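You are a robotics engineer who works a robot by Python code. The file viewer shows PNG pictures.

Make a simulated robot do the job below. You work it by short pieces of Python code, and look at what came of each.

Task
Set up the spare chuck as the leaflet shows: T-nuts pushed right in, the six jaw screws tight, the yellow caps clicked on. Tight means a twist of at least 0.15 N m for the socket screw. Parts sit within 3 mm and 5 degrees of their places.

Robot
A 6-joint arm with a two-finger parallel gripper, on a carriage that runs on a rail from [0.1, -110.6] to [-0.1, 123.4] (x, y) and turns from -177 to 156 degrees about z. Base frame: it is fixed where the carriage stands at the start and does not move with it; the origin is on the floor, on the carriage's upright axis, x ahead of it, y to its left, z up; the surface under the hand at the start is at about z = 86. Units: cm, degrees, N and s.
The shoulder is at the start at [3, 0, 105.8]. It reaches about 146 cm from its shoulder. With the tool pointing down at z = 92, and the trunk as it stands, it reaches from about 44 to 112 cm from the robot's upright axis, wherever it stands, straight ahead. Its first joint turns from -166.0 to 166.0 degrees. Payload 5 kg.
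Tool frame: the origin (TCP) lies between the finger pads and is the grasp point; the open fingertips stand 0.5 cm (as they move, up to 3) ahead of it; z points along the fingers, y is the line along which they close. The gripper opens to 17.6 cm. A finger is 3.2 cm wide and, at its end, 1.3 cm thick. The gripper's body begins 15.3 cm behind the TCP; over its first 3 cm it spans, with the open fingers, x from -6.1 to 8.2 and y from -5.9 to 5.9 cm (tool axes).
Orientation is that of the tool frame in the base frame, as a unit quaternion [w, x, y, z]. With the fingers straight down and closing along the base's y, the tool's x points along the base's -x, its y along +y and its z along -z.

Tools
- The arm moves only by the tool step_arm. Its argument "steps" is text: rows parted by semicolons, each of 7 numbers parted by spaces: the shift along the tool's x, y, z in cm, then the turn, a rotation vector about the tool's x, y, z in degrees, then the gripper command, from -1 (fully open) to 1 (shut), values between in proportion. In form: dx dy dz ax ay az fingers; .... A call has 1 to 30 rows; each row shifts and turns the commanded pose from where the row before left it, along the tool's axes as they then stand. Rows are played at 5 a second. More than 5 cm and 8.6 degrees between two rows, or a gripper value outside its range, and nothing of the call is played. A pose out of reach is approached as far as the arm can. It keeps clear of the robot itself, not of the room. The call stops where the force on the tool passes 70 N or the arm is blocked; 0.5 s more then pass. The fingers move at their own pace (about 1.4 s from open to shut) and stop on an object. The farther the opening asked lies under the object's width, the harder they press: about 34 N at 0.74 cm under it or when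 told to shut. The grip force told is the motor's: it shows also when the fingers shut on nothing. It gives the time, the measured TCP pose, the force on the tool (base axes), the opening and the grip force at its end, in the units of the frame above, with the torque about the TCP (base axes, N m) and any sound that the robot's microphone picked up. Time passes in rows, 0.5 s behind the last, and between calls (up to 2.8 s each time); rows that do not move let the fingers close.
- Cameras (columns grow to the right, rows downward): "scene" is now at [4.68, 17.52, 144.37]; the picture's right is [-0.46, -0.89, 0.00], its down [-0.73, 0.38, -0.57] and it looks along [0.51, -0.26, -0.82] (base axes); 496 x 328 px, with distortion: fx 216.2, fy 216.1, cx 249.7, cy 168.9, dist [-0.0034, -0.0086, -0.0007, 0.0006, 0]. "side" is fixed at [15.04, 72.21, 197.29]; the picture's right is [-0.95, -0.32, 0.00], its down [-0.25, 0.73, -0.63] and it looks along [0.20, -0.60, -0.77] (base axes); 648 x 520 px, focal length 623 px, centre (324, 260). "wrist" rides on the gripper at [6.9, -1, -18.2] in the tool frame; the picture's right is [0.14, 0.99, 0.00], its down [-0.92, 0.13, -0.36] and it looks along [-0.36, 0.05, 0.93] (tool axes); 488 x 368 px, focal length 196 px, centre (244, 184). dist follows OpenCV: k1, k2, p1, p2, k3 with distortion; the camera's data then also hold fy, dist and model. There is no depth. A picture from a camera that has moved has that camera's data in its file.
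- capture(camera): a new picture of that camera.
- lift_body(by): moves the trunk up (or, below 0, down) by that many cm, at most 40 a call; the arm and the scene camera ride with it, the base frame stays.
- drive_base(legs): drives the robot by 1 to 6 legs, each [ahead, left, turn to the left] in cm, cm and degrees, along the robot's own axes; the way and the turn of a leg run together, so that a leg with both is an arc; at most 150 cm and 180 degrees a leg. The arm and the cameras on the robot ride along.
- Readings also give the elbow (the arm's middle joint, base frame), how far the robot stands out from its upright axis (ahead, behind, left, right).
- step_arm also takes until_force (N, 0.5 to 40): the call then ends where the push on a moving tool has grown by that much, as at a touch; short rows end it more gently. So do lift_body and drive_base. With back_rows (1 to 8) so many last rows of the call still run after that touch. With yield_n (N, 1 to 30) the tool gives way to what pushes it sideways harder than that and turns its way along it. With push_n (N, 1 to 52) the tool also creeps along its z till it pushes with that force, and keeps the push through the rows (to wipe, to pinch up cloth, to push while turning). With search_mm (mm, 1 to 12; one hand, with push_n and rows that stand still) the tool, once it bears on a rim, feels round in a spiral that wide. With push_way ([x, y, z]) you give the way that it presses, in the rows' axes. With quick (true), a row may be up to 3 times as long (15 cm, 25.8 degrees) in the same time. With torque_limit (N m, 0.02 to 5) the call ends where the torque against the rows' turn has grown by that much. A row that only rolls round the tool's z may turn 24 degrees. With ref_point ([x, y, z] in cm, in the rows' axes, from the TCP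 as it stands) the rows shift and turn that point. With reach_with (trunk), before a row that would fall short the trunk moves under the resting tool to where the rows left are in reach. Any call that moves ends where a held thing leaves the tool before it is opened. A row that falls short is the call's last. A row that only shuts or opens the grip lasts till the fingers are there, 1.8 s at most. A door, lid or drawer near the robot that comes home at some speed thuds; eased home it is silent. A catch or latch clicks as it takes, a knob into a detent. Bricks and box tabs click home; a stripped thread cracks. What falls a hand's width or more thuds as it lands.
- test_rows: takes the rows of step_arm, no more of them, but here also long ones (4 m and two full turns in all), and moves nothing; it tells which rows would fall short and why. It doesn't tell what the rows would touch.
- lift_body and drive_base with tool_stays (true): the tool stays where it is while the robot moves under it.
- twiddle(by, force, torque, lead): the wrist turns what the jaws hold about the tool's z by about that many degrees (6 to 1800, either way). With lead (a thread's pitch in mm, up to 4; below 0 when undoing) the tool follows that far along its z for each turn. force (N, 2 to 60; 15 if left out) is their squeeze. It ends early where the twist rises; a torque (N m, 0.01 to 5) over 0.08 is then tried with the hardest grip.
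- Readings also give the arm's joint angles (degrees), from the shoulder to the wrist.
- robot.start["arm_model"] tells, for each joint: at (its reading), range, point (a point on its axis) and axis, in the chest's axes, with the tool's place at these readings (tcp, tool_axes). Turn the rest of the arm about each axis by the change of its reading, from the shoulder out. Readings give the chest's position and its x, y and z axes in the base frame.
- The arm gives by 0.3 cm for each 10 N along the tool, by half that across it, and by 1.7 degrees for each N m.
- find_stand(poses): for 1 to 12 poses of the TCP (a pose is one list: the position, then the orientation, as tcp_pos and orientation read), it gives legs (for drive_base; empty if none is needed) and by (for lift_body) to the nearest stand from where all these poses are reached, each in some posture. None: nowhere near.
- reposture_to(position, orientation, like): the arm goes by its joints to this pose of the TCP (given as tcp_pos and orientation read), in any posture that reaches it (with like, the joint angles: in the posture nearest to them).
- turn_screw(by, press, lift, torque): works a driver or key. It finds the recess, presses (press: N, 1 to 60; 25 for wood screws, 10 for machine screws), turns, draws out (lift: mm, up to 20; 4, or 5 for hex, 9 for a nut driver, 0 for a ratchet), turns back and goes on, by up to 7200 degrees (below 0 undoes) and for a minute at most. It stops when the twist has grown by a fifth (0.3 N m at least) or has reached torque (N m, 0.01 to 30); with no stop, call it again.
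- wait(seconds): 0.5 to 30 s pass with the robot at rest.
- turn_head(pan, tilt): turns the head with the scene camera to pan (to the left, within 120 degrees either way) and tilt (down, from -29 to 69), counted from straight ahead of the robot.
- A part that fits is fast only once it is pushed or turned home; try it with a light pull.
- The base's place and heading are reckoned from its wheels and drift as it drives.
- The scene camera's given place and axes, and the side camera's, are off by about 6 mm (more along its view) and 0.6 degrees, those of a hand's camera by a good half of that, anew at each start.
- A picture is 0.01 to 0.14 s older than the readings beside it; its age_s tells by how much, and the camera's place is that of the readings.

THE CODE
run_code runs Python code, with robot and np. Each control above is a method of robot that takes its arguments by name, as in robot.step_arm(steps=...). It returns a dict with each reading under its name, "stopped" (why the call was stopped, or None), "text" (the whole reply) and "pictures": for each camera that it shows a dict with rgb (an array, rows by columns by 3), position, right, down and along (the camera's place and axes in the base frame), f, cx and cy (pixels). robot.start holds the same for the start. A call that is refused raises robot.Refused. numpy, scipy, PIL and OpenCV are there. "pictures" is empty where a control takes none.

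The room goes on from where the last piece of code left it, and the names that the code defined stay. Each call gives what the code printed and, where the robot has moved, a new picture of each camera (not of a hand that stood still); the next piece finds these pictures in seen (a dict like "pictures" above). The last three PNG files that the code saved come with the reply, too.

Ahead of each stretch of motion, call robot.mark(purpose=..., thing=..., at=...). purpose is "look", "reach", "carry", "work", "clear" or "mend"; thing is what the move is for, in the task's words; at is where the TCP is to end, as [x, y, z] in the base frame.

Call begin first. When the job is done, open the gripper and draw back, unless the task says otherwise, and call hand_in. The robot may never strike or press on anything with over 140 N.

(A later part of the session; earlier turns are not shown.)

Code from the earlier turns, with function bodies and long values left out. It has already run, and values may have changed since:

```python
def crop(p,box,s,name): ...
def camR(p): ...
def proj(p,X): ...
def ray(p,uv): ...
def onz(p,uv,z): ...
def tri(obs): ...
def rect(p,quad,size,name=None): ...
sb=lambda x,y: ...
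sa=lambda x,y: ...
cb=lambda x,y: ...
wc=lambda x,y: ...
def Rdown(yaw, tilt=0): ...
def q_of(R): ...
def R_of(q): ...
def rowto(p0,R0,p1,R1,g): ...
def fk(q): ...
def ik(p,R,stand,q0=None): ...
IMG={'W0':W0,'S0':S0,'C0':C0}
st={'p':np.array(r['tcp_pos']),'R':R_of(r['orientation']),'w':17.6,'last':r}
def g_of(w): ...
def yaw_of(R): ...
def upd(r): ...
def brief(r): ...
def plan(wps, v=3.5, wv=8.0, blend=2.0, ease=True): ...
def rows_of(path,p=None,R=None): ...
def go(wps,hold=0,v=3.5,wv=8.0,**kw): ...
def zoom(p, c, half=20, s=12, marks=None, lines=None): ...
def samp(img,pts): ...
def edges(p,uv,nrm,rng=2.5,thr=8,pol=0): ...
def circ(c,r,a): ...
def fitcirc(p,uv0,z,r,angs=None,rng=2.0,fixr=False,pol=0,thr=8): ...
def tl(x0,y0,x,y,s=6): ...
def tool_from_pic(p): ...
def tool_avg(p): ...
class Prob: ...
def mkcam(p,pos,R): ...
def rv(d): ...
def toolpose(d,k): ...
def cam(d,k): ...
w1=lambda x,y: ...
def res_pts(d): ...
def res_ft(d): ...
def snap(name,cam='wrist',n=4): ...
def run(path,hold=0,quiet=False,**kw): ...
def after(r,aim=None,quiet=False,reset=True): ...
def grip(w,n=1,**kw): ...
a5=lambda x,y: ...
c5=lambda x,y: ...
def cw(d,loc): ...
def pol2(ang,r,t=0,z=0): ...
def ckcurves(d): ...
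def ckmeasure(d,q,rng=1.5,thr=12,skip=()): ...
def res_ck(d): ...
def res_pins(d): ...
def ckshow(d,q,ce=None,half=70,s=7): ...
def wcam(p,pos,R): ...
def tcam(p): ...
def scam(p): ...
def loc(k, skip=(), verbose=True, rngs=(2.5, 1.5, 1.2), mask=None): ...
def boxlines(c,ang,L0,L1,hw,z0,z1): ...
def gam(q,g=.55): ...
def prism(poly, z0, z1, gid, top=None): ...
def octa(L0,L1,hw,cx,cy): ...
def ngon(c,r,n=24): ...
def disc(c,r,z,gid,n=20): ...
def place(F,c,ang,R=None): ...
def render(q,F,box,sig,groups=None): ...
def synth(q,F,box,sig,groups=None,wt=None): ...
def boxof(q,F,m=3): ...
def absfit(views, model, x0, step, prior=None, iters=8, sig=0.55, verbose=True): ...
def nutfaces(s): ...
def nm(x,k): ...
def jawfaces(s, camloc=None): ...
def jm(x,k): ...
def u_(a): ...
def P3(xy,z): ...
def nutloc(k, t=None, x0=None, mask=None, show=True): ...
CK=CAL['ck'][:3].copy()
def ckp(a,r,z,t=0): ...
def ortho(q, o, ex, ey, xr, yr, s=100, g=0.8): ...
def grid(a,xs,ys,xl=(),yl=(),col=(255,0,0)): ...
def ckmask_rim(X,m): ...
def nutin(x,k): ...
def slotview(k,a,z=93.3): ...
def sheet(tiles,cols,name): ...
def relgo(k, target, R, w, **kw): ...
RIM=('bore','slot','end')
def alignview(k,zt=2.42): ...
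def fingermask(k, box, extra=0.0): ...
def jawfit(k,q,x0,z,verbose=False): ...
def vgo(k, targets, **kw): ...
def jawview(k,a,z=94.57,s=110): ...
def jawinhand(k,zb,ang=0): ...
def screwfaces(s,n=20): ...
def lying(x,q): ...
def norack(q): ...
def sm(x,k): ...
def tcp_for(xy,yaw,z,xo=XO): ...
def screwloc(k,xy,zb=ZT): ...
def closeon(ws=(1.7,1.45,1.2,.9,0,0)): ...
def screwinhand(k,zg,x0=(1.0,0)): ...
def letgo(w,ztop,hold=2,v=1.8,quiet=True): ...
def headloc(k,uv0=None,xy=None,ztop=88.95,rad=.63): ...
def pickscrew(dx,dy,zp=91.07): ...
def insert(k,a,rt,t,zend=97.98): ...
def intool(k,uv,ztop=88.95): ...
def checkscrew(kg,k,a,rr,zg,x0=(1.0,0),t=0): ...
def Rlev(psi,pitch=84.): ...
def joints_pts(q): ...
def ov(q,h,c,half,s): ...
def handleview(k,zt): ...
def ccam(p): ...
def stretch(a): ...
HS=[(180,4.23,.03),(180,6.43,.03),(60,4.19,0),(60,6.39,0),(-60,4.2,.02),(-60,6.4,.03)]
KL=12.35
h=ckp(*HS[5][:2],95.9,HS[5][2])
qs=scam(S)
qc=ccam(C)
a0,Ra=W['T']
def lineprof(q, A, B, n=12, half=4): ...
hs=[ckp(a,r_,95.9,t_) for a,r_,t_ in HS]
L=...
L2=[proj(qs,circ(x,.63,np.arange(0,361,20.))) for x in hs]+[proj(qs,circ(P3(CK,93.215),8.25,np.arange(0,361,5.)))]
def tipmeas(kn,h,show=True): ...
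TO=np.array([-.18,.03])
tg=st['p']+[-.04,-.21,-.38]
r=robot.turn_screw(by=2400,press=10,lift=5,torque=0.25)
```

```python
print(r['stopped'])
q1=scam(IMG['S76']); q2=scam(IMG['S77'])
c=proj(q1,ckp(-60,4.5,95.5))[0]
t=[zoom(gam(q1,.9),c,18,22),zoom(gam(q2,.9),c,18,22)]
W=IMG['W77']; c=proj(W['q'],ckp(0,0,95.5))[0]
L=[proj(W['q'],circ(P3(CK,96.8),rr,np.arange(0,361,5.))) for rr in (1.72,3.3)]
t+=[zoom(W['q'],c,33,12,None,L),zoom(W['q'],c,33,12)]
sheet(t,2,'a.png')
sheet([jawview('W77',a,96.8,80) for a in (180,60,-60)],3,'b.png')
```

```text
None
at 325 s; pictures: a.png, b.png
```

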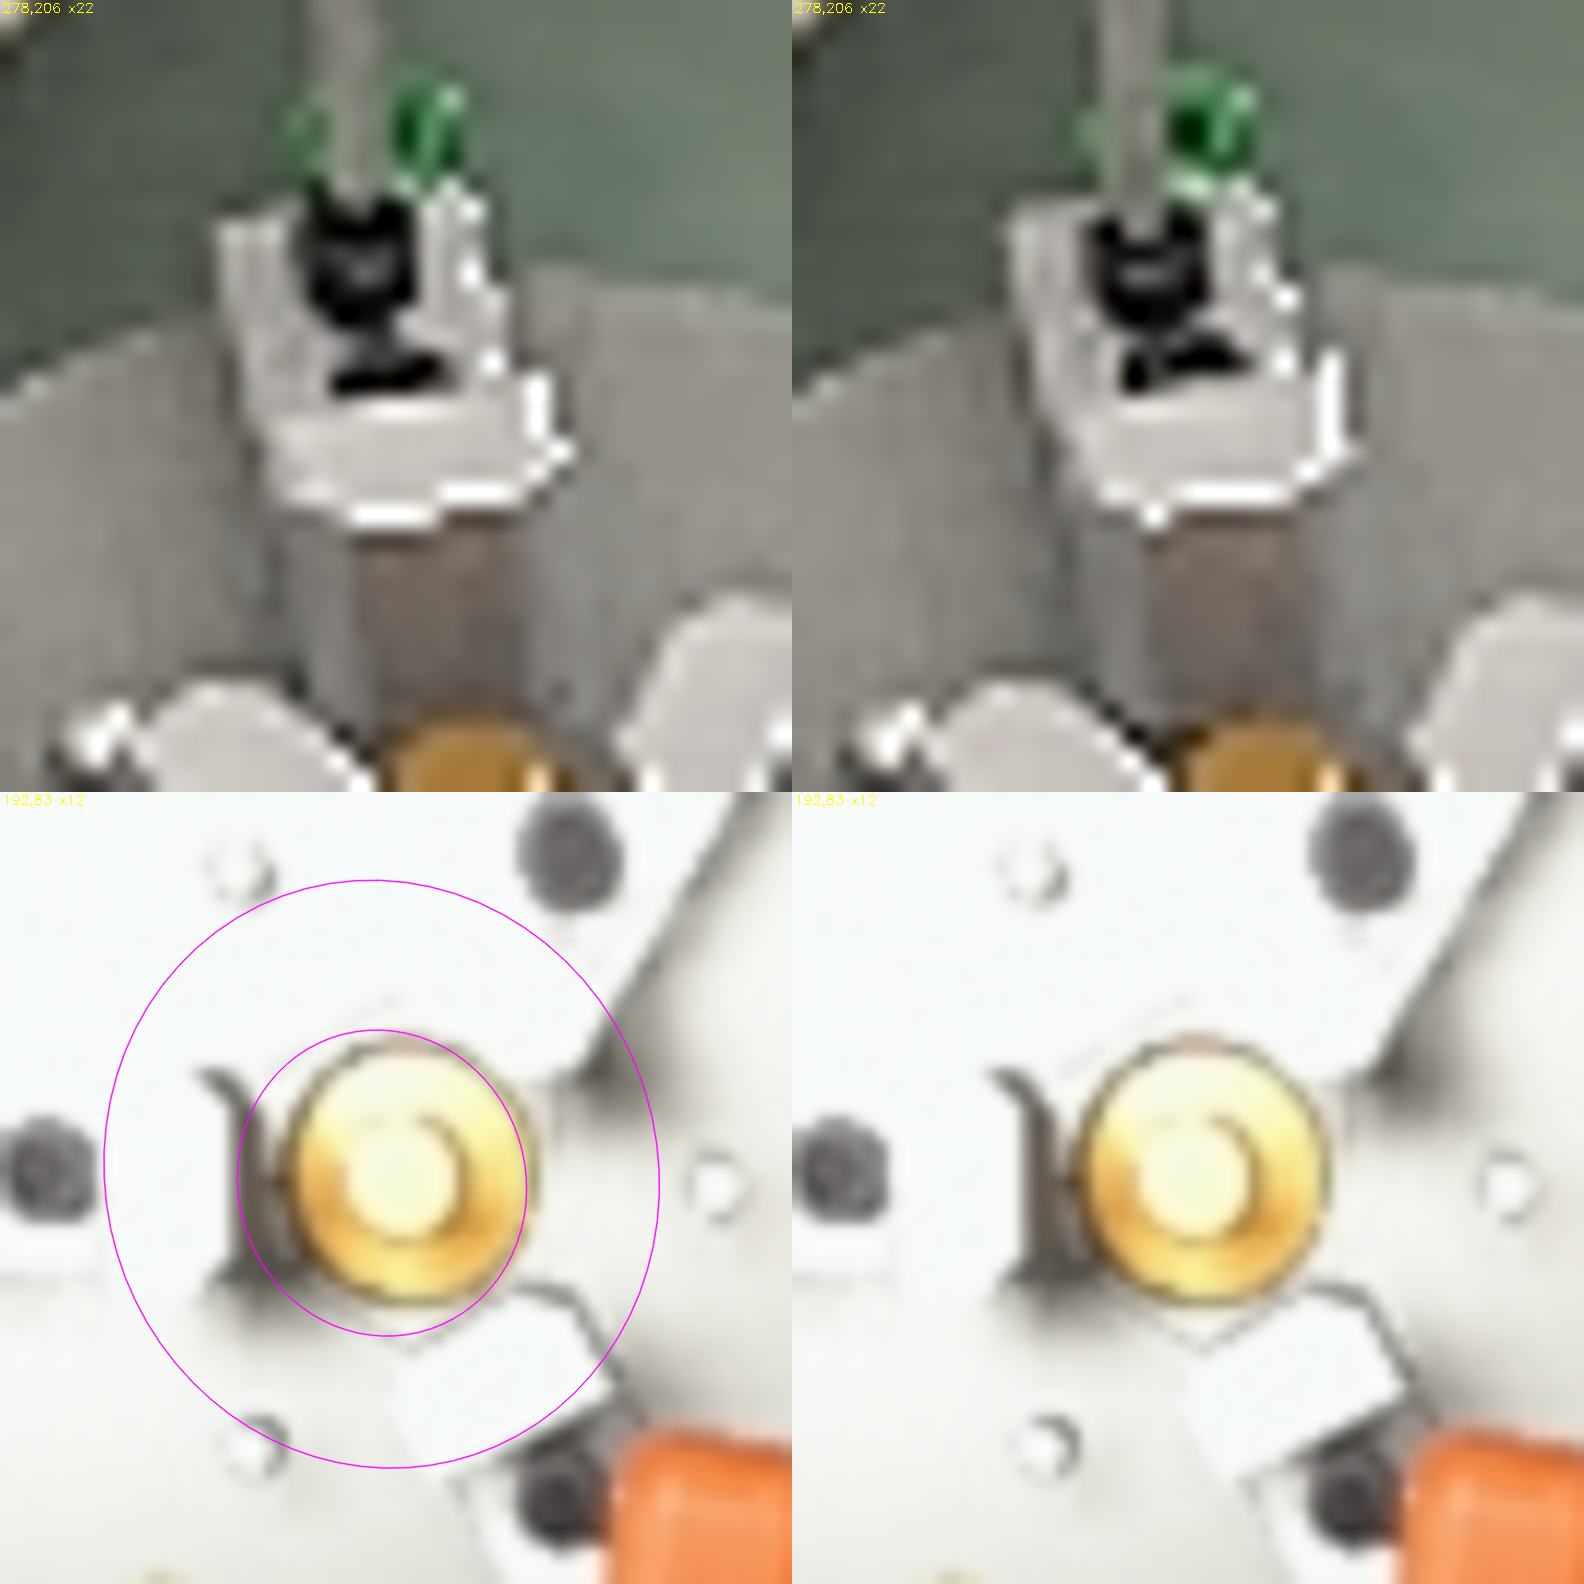

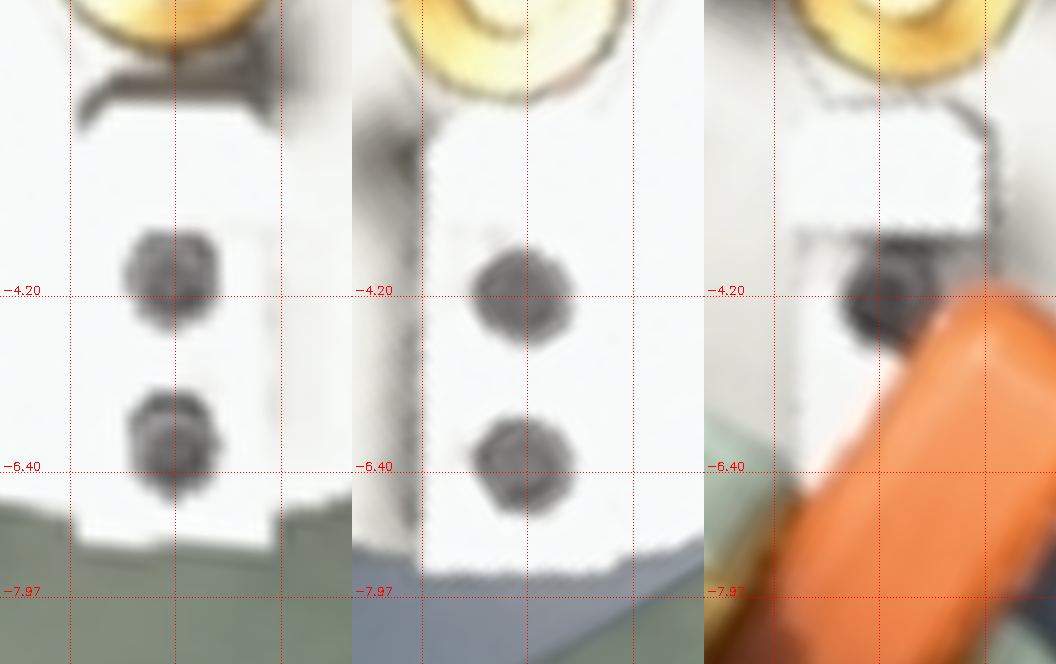

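```python
def shaftoff(kn,a0=None,Ra=None,verbose=True):
    qs=scam(IMG['S%d'%kn]); qc=ccam(IMG['C%d'%kn])
    if a0 is None: a0,Ra=IMG['W%d'%kn]['T']
    oc=[];os_=[]
    for d0,d1 in ((4.3,6),(6,8),(8,10),(10,11.2)):
        s,pr=lineprof(qc,a0+Ra.apply([0,0,d0]),a0+Ra.apply([0,0,d1]),half=3); g=pr.mean(1); bg=np.linspace(g[0],g[-1],len(g)); w=np.clip(bg-g,0,None); w=np.clip(w-.2*w.max(),0,None); oc.append((w*s).sum()/w.sum())
    for d0,d1 in ((6,8),(8,10),(10,11.2)):
        s,pr=lineprof(qs,a0+Ra.apply([0,0,d0]),a0+Ra.apply([0,0,d1]),half=3.5); g=pr[:,0]-pr[:,1]; bg=np.linspace(g[0],g[-1],len(g)); w=np.clip(g-bg,0,None); w=np.clip(w-.2*w.max(),0,None); os_.append((w*s).sum()/w.sum())
    nrm=lambda q:(lambda d:np.array([d[1],-d[0]])/np.hypot(*d[:2]))(a0-q['position'])
    A=np.array([nrm(qc),nrm(qs)]); d=np.linalg.solve(A,[np.mean(oc[1:]),np.mean(os_[:2])])
    if verbose: print(kn,'scene',np.round(oc,2),'side',np.round(os_,2),'world off',d,'tool',Ra.inv().apply(np.r_[d,0]),'tip',a0+Ra.apply([0,0,KL])+np.r_[d,0])
    return d
for k in (75,76,77): shaftoff(k)
for k in ('W73','W76','W77'):
    pass
t=[zoom(gam(IMG[k],.8),(248,176),44,7) for k in ('W73','W76','W77')]
d=IMG['W77']['rgb'].astype(float); 
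sheet(t,3,'a.png')
def hmask(p):
    a=p['rgb'].astype(float); m=np.clip((a[...,0]-a[...,1])/(a[...,0]+20)-.15,0,.2)/.2; m[:130]=0; m[222:]=0; m[:,:228]=0; m[:,268:]=0
    return m
for k in ('W73','W76','W77'):
    m=hmask(IMG[k]); ys,xs=np.mgrid[:368,:488]; 
    top=m[130:160]; bot=m[200:222]
    print(k,(top*xs[130:160]).sum()/top.sum(),top.sum(),(bot*xs[200:222]).sum()/bot.sum(),bot.sum(), 160-m[130:160,249:255].sum(0).mean(),200+m[200:222,240:246].sum(0).mean())
```

```text
75 scene [-0.13 -0.14 -0.17 -0.17] side [-0.04 -0.04 -0.03] world off [-0.028  0.167] tool [-0.167  0.029  0.   ] tip [ 51.381 -14.88   96.854]
76 scene [-0.11 -0.15 -0.18 -0.17] side [-0.07 -0.05 -0.02] world off [-0.01   0.186] tool [-0.186  0.01   0.001] tip [ 51.368 -15.063  96.518]
77 scene [0.04 0.04 0.03 0.08] side [-0.04 -0.04  0.02] world off [ 0.058 -0.026] tool [-0.02   0.06  -0.001] tip [ 51.518 -15.197  95.978]
W73 250.613366096917 420.07135787482366 245.14197376143943 315.1675151878408 136.45311880162916 216.09417425710578
W76 250.75534647313418 391.9422445713556 242.97550232761301 269.71403612102426 135.80237990084802 213.57939343612483
W77 250.8825924745977 412.8032585738501 242.92158842128475 283.6227183540461 136.9668328619387 216.01339335121122
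at 325 s; pictures: a.png
```

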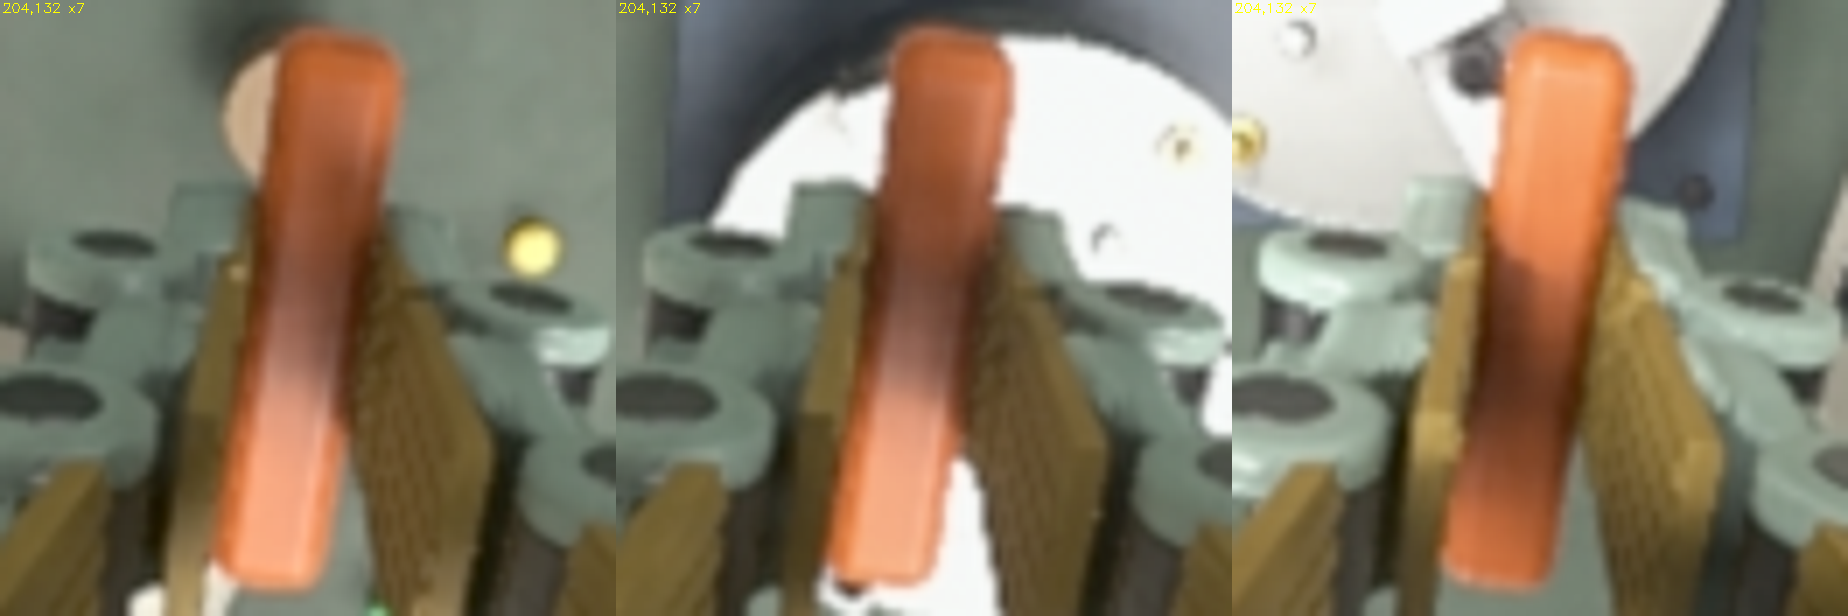

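```python
def tipgo(tipnow,Rnow,tiptg,yaw=None,via=None,v=.3,hold=1,TOv=(0,0)):
    # shift so that the tip goes from tipnow to tiptg while the tool comes upright
    o=np.array([TOv[0],TOv[1],KL]); Rn=Rdown(yaw_of(Rnow) if yaw is None else yaw)
    st['p']=tipnow-Rnow.apply(o); st['R']=Rnow
    w=[(np.array(x,float)-Rn.apply(o),Rn,None,vv) for x,vv in (via or [])]+[(np.array(tiptg,float)-Rn.apply(o),Rn,None,v)]
    return go(w,hold=hold)
h2=np.array([51.37,-15.13,95.6])
robot.mark(purpose='work',thing='first jaw screw, with the hex key',at=[51.37,-15.13,108.5])
r=tipgo(np.array([51.518,-15.197,95.978]),IMG['W77']['T'][1],h2+[0,0,.55],v=.15)
TO=np.array([-.02,.05]); tipmeas(78,h2); shaftoff(78)
```

```text
t 326.0 p [51.12, -15.32, 108.43] yaw -96.00 z [0.002, 0.004, -1.0] F [0.0, 0.4, -0.4] M [-0.03, 0.02, -0.01] w 1.8 gf 30.7 stop None
   | joints allow a turn about the tool's z of: [30.0, -310.0]
   aim [ 51.37 -15.13 108.5 ] err [-0.25 -0.19 -0.07] [-0.21 -0.16 -0.07] [ 0.24 -0.09  0.02] [0.23 0.11 0.03]
W78 pose [ 51.27  -15.185 108.47 ] e [ 0.13   0.122  0.039  0.008 -0.001 -0.004] n 93 med 0.13 vs cmd [-0.1   -0.055 -0.03 ] [0.241 0.008 0.024]
tip [ 51.315 -15.158  96.12 ] tip-head [-0.055 -0.028  0.52 ]
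78 scene [0.02 0.01 0.01 0.01] side [-0.04 -0.06 -0.  ] world off [0.049 0.016] tool [0.021 0.047 0.   ] tip [ 51.317 -15.117  96.12 ]
at 326 s; pictures: scene, wrist, side, a.png
```

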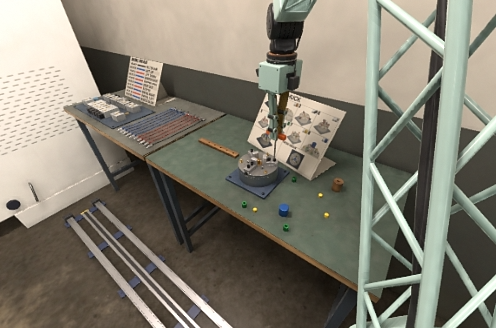

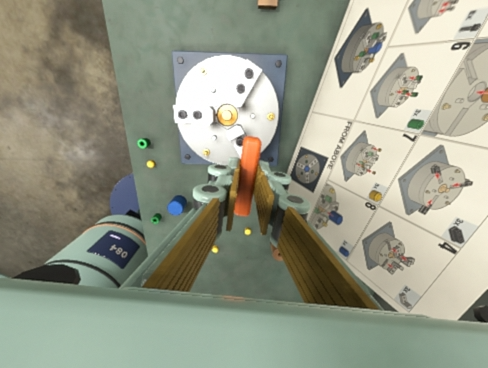

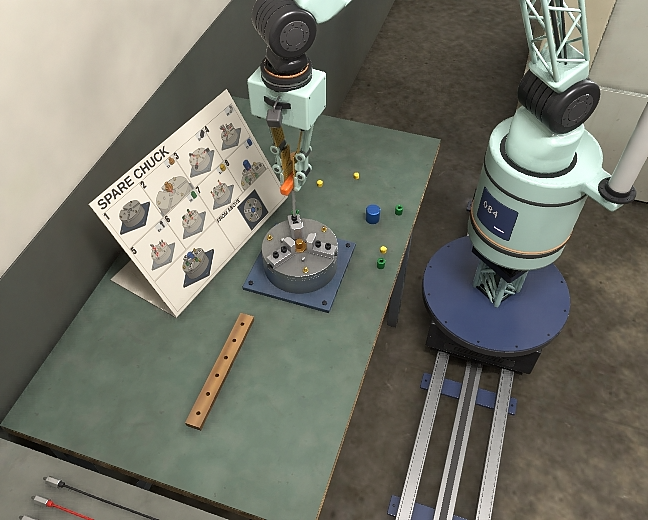

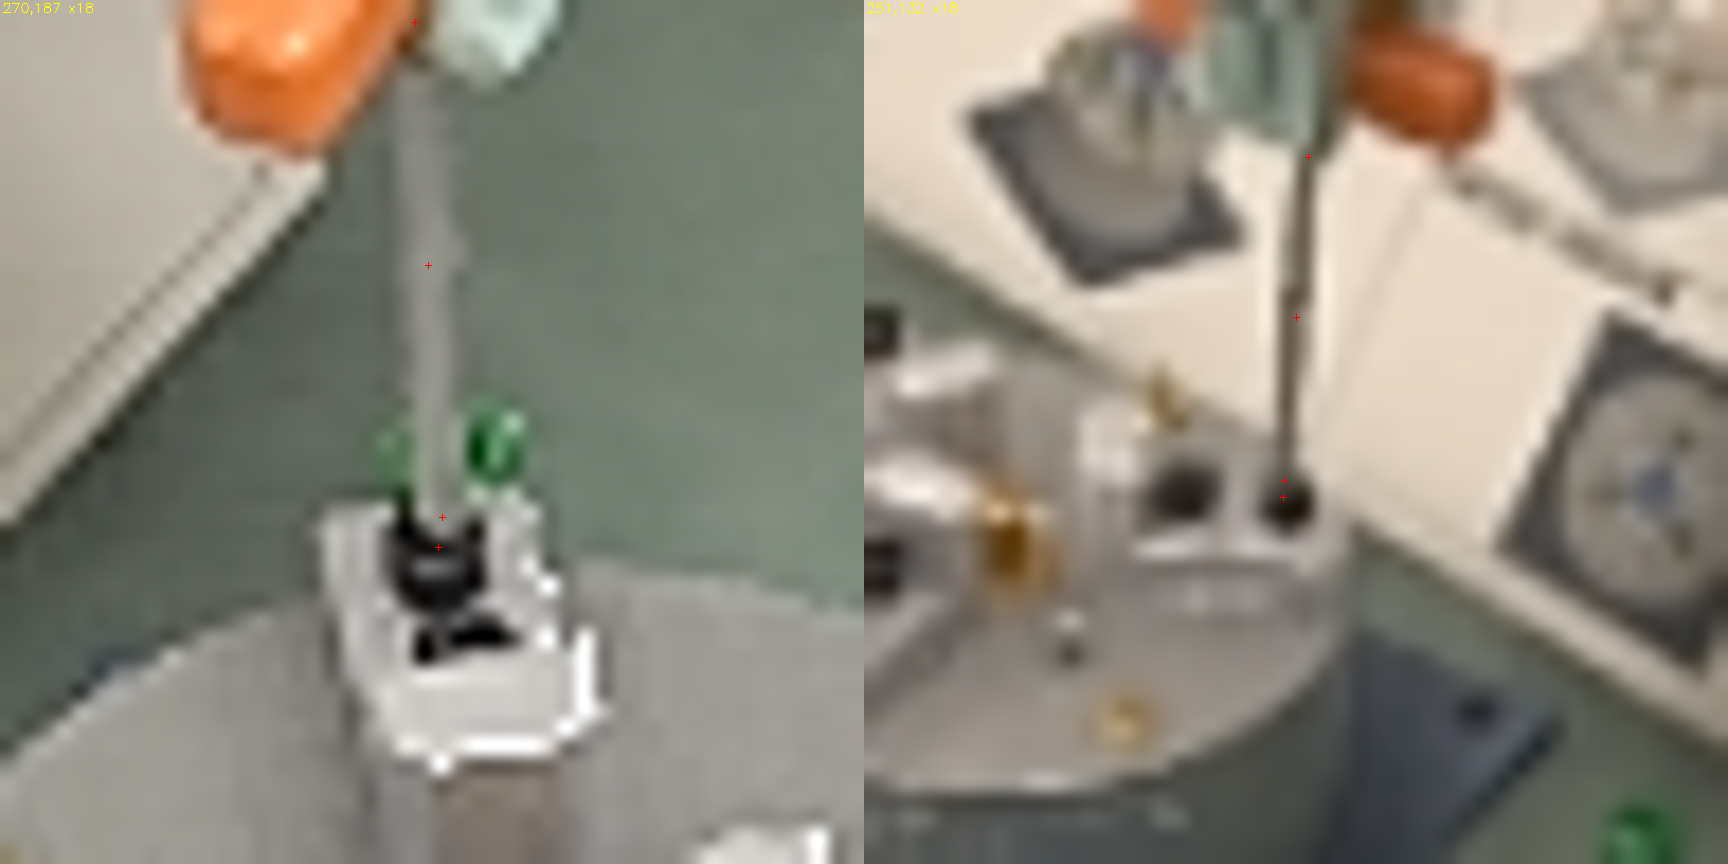

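```python
def tscrew(kn,h,**kw):
    a=dict(by=2400,press=10,lift=5,torque=0.25); a.update(kw)
    r=robot.turn_screw(**a); after(r,quiet=True)
    print({k:r[k] for k in r if k not in('text','pictures','elbow','trunk travel left (down, up)','robot x, y, heading','stands out','chest position','chest axes','head pan, tilt')})
    ex=[l for l in r['text'].split('\n') if l.split(':')[0] not in r]; print(ex)
    print('lean',(st['R']*Rdown(yaw_of(st['R'])).inv()).as_rotvec(degrees=True),'yaw',yaw_of(st['R']))
    tipmeas(kn,h); shaftoff(kn); return r
r=tscrew(79,h2)
```

```text
{'stopped': 'the twist has grown', 'clock': 371.5, 'tcp_pos': [51.29, -15.26, 107.43], 'orientation': [0.001, 0.671, 0.741, 0.001], 'wrist_force': [1.2, -1.5, -0.7], 'moment': [0.04, 0.05, 0.1], 'width': 1.8, 'grasp_force': 31.0, 'joint angles': [10.4, 21.7, 0.0, 103.9, -0.1, 54.3, 128.8], 'turned': 471.0}
[]
lean [ 0.028 -0.186 -0.   ] yaw -84.32899595193756
W79 pose [ 51.396 -15.197 107.558] e [ 0.064  0.114  0.062  0.009 -0.003 -0.003] n 94 med 0.13 vs cmd [0.064 0.114 0.062] [ 0.009 -0.003 -0.003]
tip [ 51.488 -15.204  95.208] tip-head [ 0.118 -0.074 -0.392]
79 scene [0.04 0.01 0.05 0.08] side [-0.45  0.01  0.09] world off [0.208 0.067] tool [0.046 0.214 0.001] tip [ 51.645 -15.122  95.208]
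at 371 s; pictures: scene, wrist, side, a.png
```

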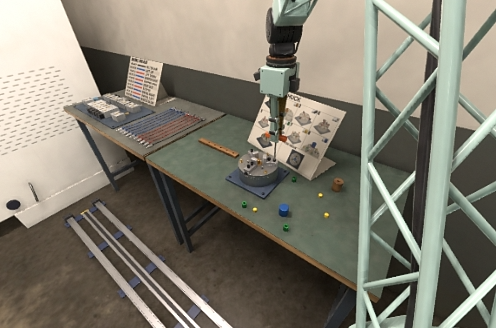

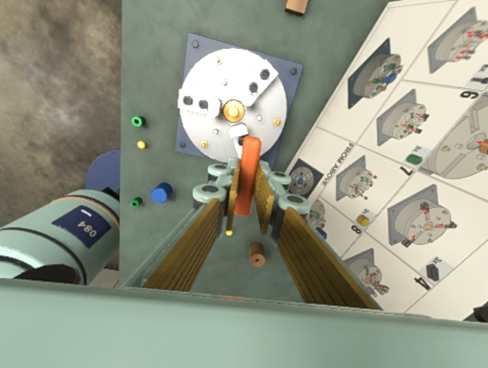

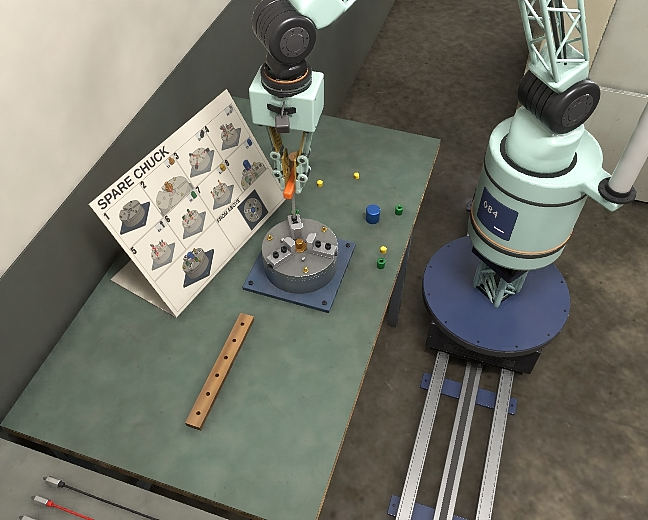

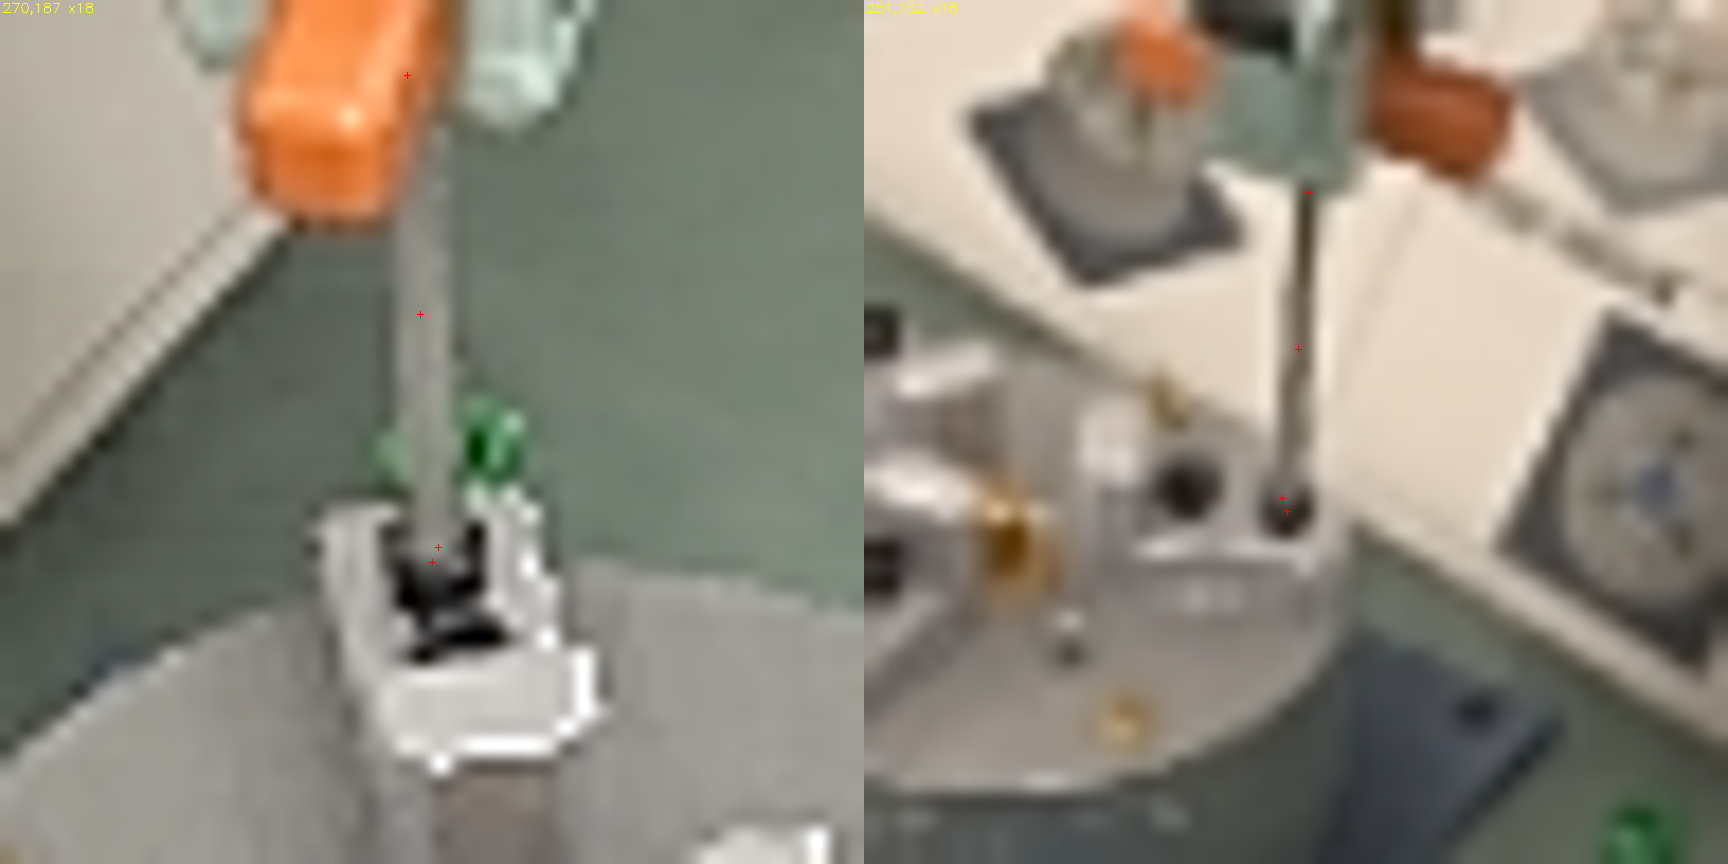

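```python
def twist(deg=4,step=.5,lim=.15,hold=0):
    n=int(round(deg/step)); r=robot.step_arm(steps='; '.join(['0 0 0 0 0 %.3f 1'%step]*n+['0 0 0 0 0 0 1']*hold),torque_limit=lim)
    y0=yaw_of(st['R']); after(r,quiet=True); print('twist',r['stopped'],'M',r['moment'],'F',r['wrist_force'],'turned',y0-yaw_of(st['R']),'w',r['width'],[l for l in r['text'].split('\n') if l.split(':')[0] not in r]); return r
print(g_of(0))
r=twist(3,.5,.15,2)
```

```text
1.0
twist stopped in row 4: the torque grew by the amount asked; the commanded pose is now the measured one M [0.12, 0.03, 0.18] F [0.0, 0.4, -0.5] turned 0.8963135510824429 w 1.8 []
at 373 s; pictures: scene, wrist, side
```

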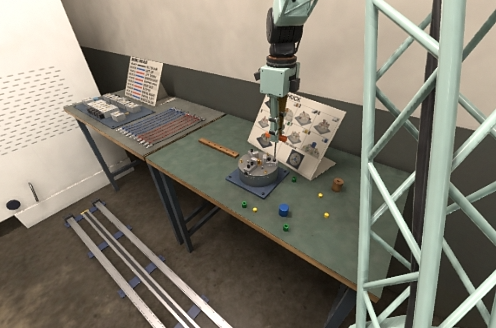

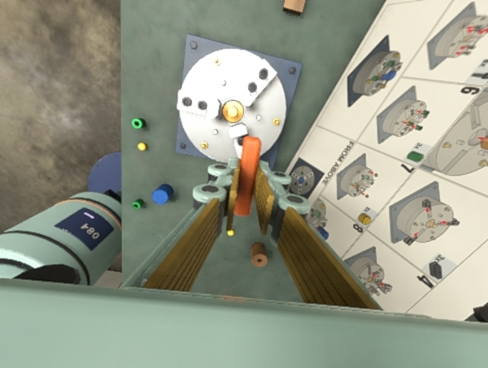

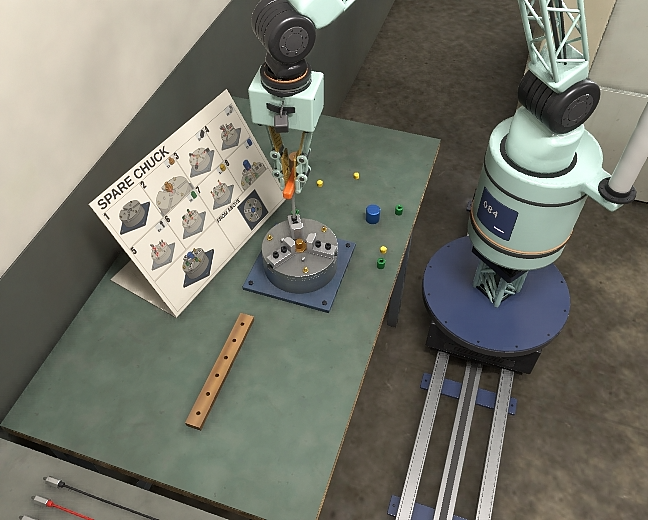

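```python
W=snap('W80'); loc('W80',skip=RIM)
sheet([jawview('W80',a,96.8,100) for a in (180,-60)]+[jawview('W80',a,95.9,100) for a in (180,60)],4,'b.png')
def darkc(q,X,rad=4.5):
    c=proj(q,X)[0]; g=q['rgb'].astype(float).mean(2); ys,xs=np.mgrid[:g.shape[0],:g.shape[1]]+.5
    for it in range(3):
        d=np.hypot(xs-c[0],ys-c[1]); bg=np.median(g[(d>rad)&(d<rad+1.5)]); lo=g[d<rad].min(); w=np.clip((bg*.75+lo*.25-g)/(.5*(bg-lo)),0,1)*(d<rad); c=np.array([(w*xs).sum(),(w*ys).sum()])/w.sum()
    return c
def rt(X,a): d=X-P3(CK,X[2]); return np.round([d@u_(a),d@u_(a+90)],2)
for k in ('W77','W78','W79','W80'):
    q=IMG[k]['q']; print(k,[rt(onz(q,darkc(q,ckp(a,r_,95.55),5.5),95.55),a) for a,r_,t_ in HS[:4]])
for k in (75,77,78,79):
    q=ccam(IMG['C%d'%k]); print(k,[np.round(darkc(q,ckp(a,r_,95.55),2.2)-proj(q,ckp(a,r_,95.55,t_))[0],2) for a,r_,t_ in (HS[0],HS[1],HS[4])])
```

```text
W80 pose [ 51.467 -15.18  107.546] e [ 0.18   0.096  0.062  0.008 -0.003 -0.003] n 94 med 0.11 vs cmd [0.18  0.096 0.062] [ 0.008 -0.003 -0.003]
W77 [array([4.26, 0.02]), array([6.42, 0.01]), array([4.3 , 0.01]), array([6.51, 0.02])]
W78 [array([4.24, 0.02]), array([6.43, 0.03]), array([4.28, 0.01]), array([6.5 , 0.01])]
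W79 [array([4.22, 0.01]), array([6.42, 0.03]), array([4.3 , 0.01]), array([6.5 , 0.01])]
W80 [array([4.23, 0.04]), array([6.43, 0.04]), array([4.32, 0.01]), array([6.5 , 0.01])]
75 [array([ 0.17, -0.48]), array([-0.19, -0.32]), array([-0.19, -0.14])]
77 [array([ 0.1 , -0.41]), array([-0.18, -0.35]), array([ 0.26, -0.05])]
78 [array([ 0.14, -0.41]), array([-0.19, -0.32]), array([ 0.26, -0.02])]
79 [array([ 0.14, -0.45]), array([-0.18, -0.37]), array([ 0.31, -0.23])]
at 373 s; pictures: b.png
```

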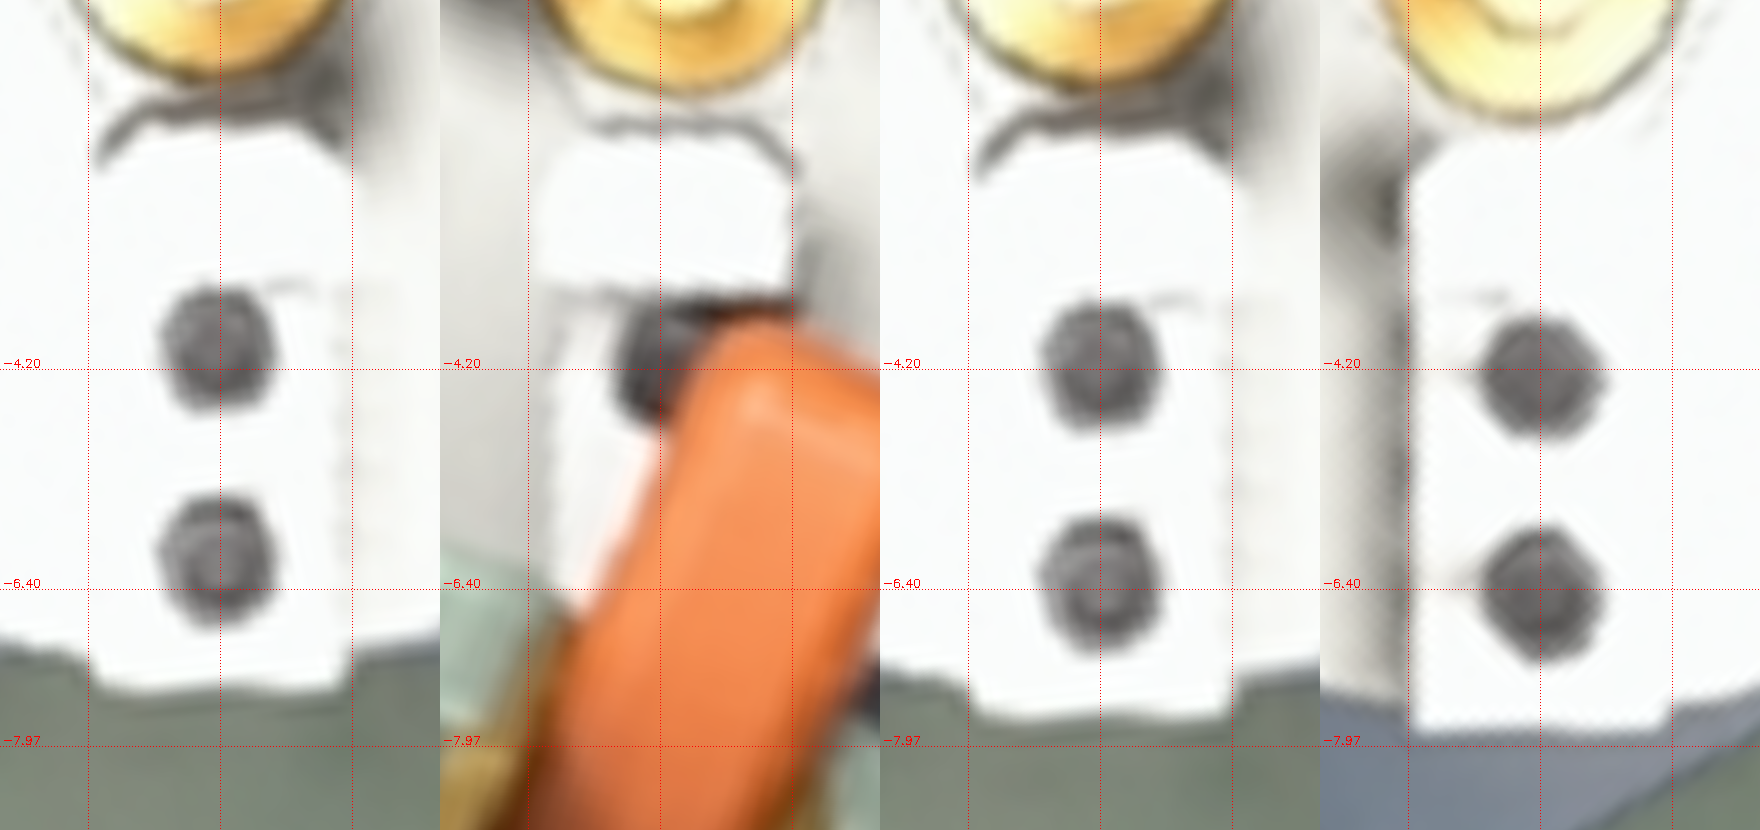

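```python
t=[]
for k in ('W77','W78'):
    q=IMG[k]['q']; print(q['position'])
    for a,r_,t_ in (HS[0],HS[2],HS[4]):
        X=ckp(a,r_,95.9,t_); c=proj(q,X)[0]
        L=[proj(q,circ(ckp(a,r_,z,t_),.63,np.arange(0,361,10.))) for z in (95.9,95.1)]
        if a==-60: L+=[proj(q,circ(ckp(a,r_+.2,95.9,t_+.05),.63,np.arange(0,361,10.)))]
        t.append(zoom(q,c,10,30,None,L))
sheet(t,3,'a.png')
t=[]
for k in (75,79):
    q=ccam(IMG['C%d'%k]); t.append(zoom(gam(q,.8),proj(q,ckp(-60,5,95))[0],12,36,[proj(q,ckp(-60,r_,95.5))[0] for r_ in (4.2,6.4)]))
for k in (75,79):
    q=scam(IMG['S%d'%k]); t.append(zoom(gam(q,.8),proj(q,ckp(-60,5,95.5))[0],14,31,[proj(q,ckp(-60,r_,z,tt))[0] for r_,z in ((7.97,94.75),(3.3,96.8),(1.72,96.8)) for tt in (-1.32,0,1.32)]))
sheet(t,2,'b.png')
```

```text
[ 50.974  -8.663 126.479]
[ 50.627  -8.408 126.571]
at 373 s; pictures: a.png, b.png
```

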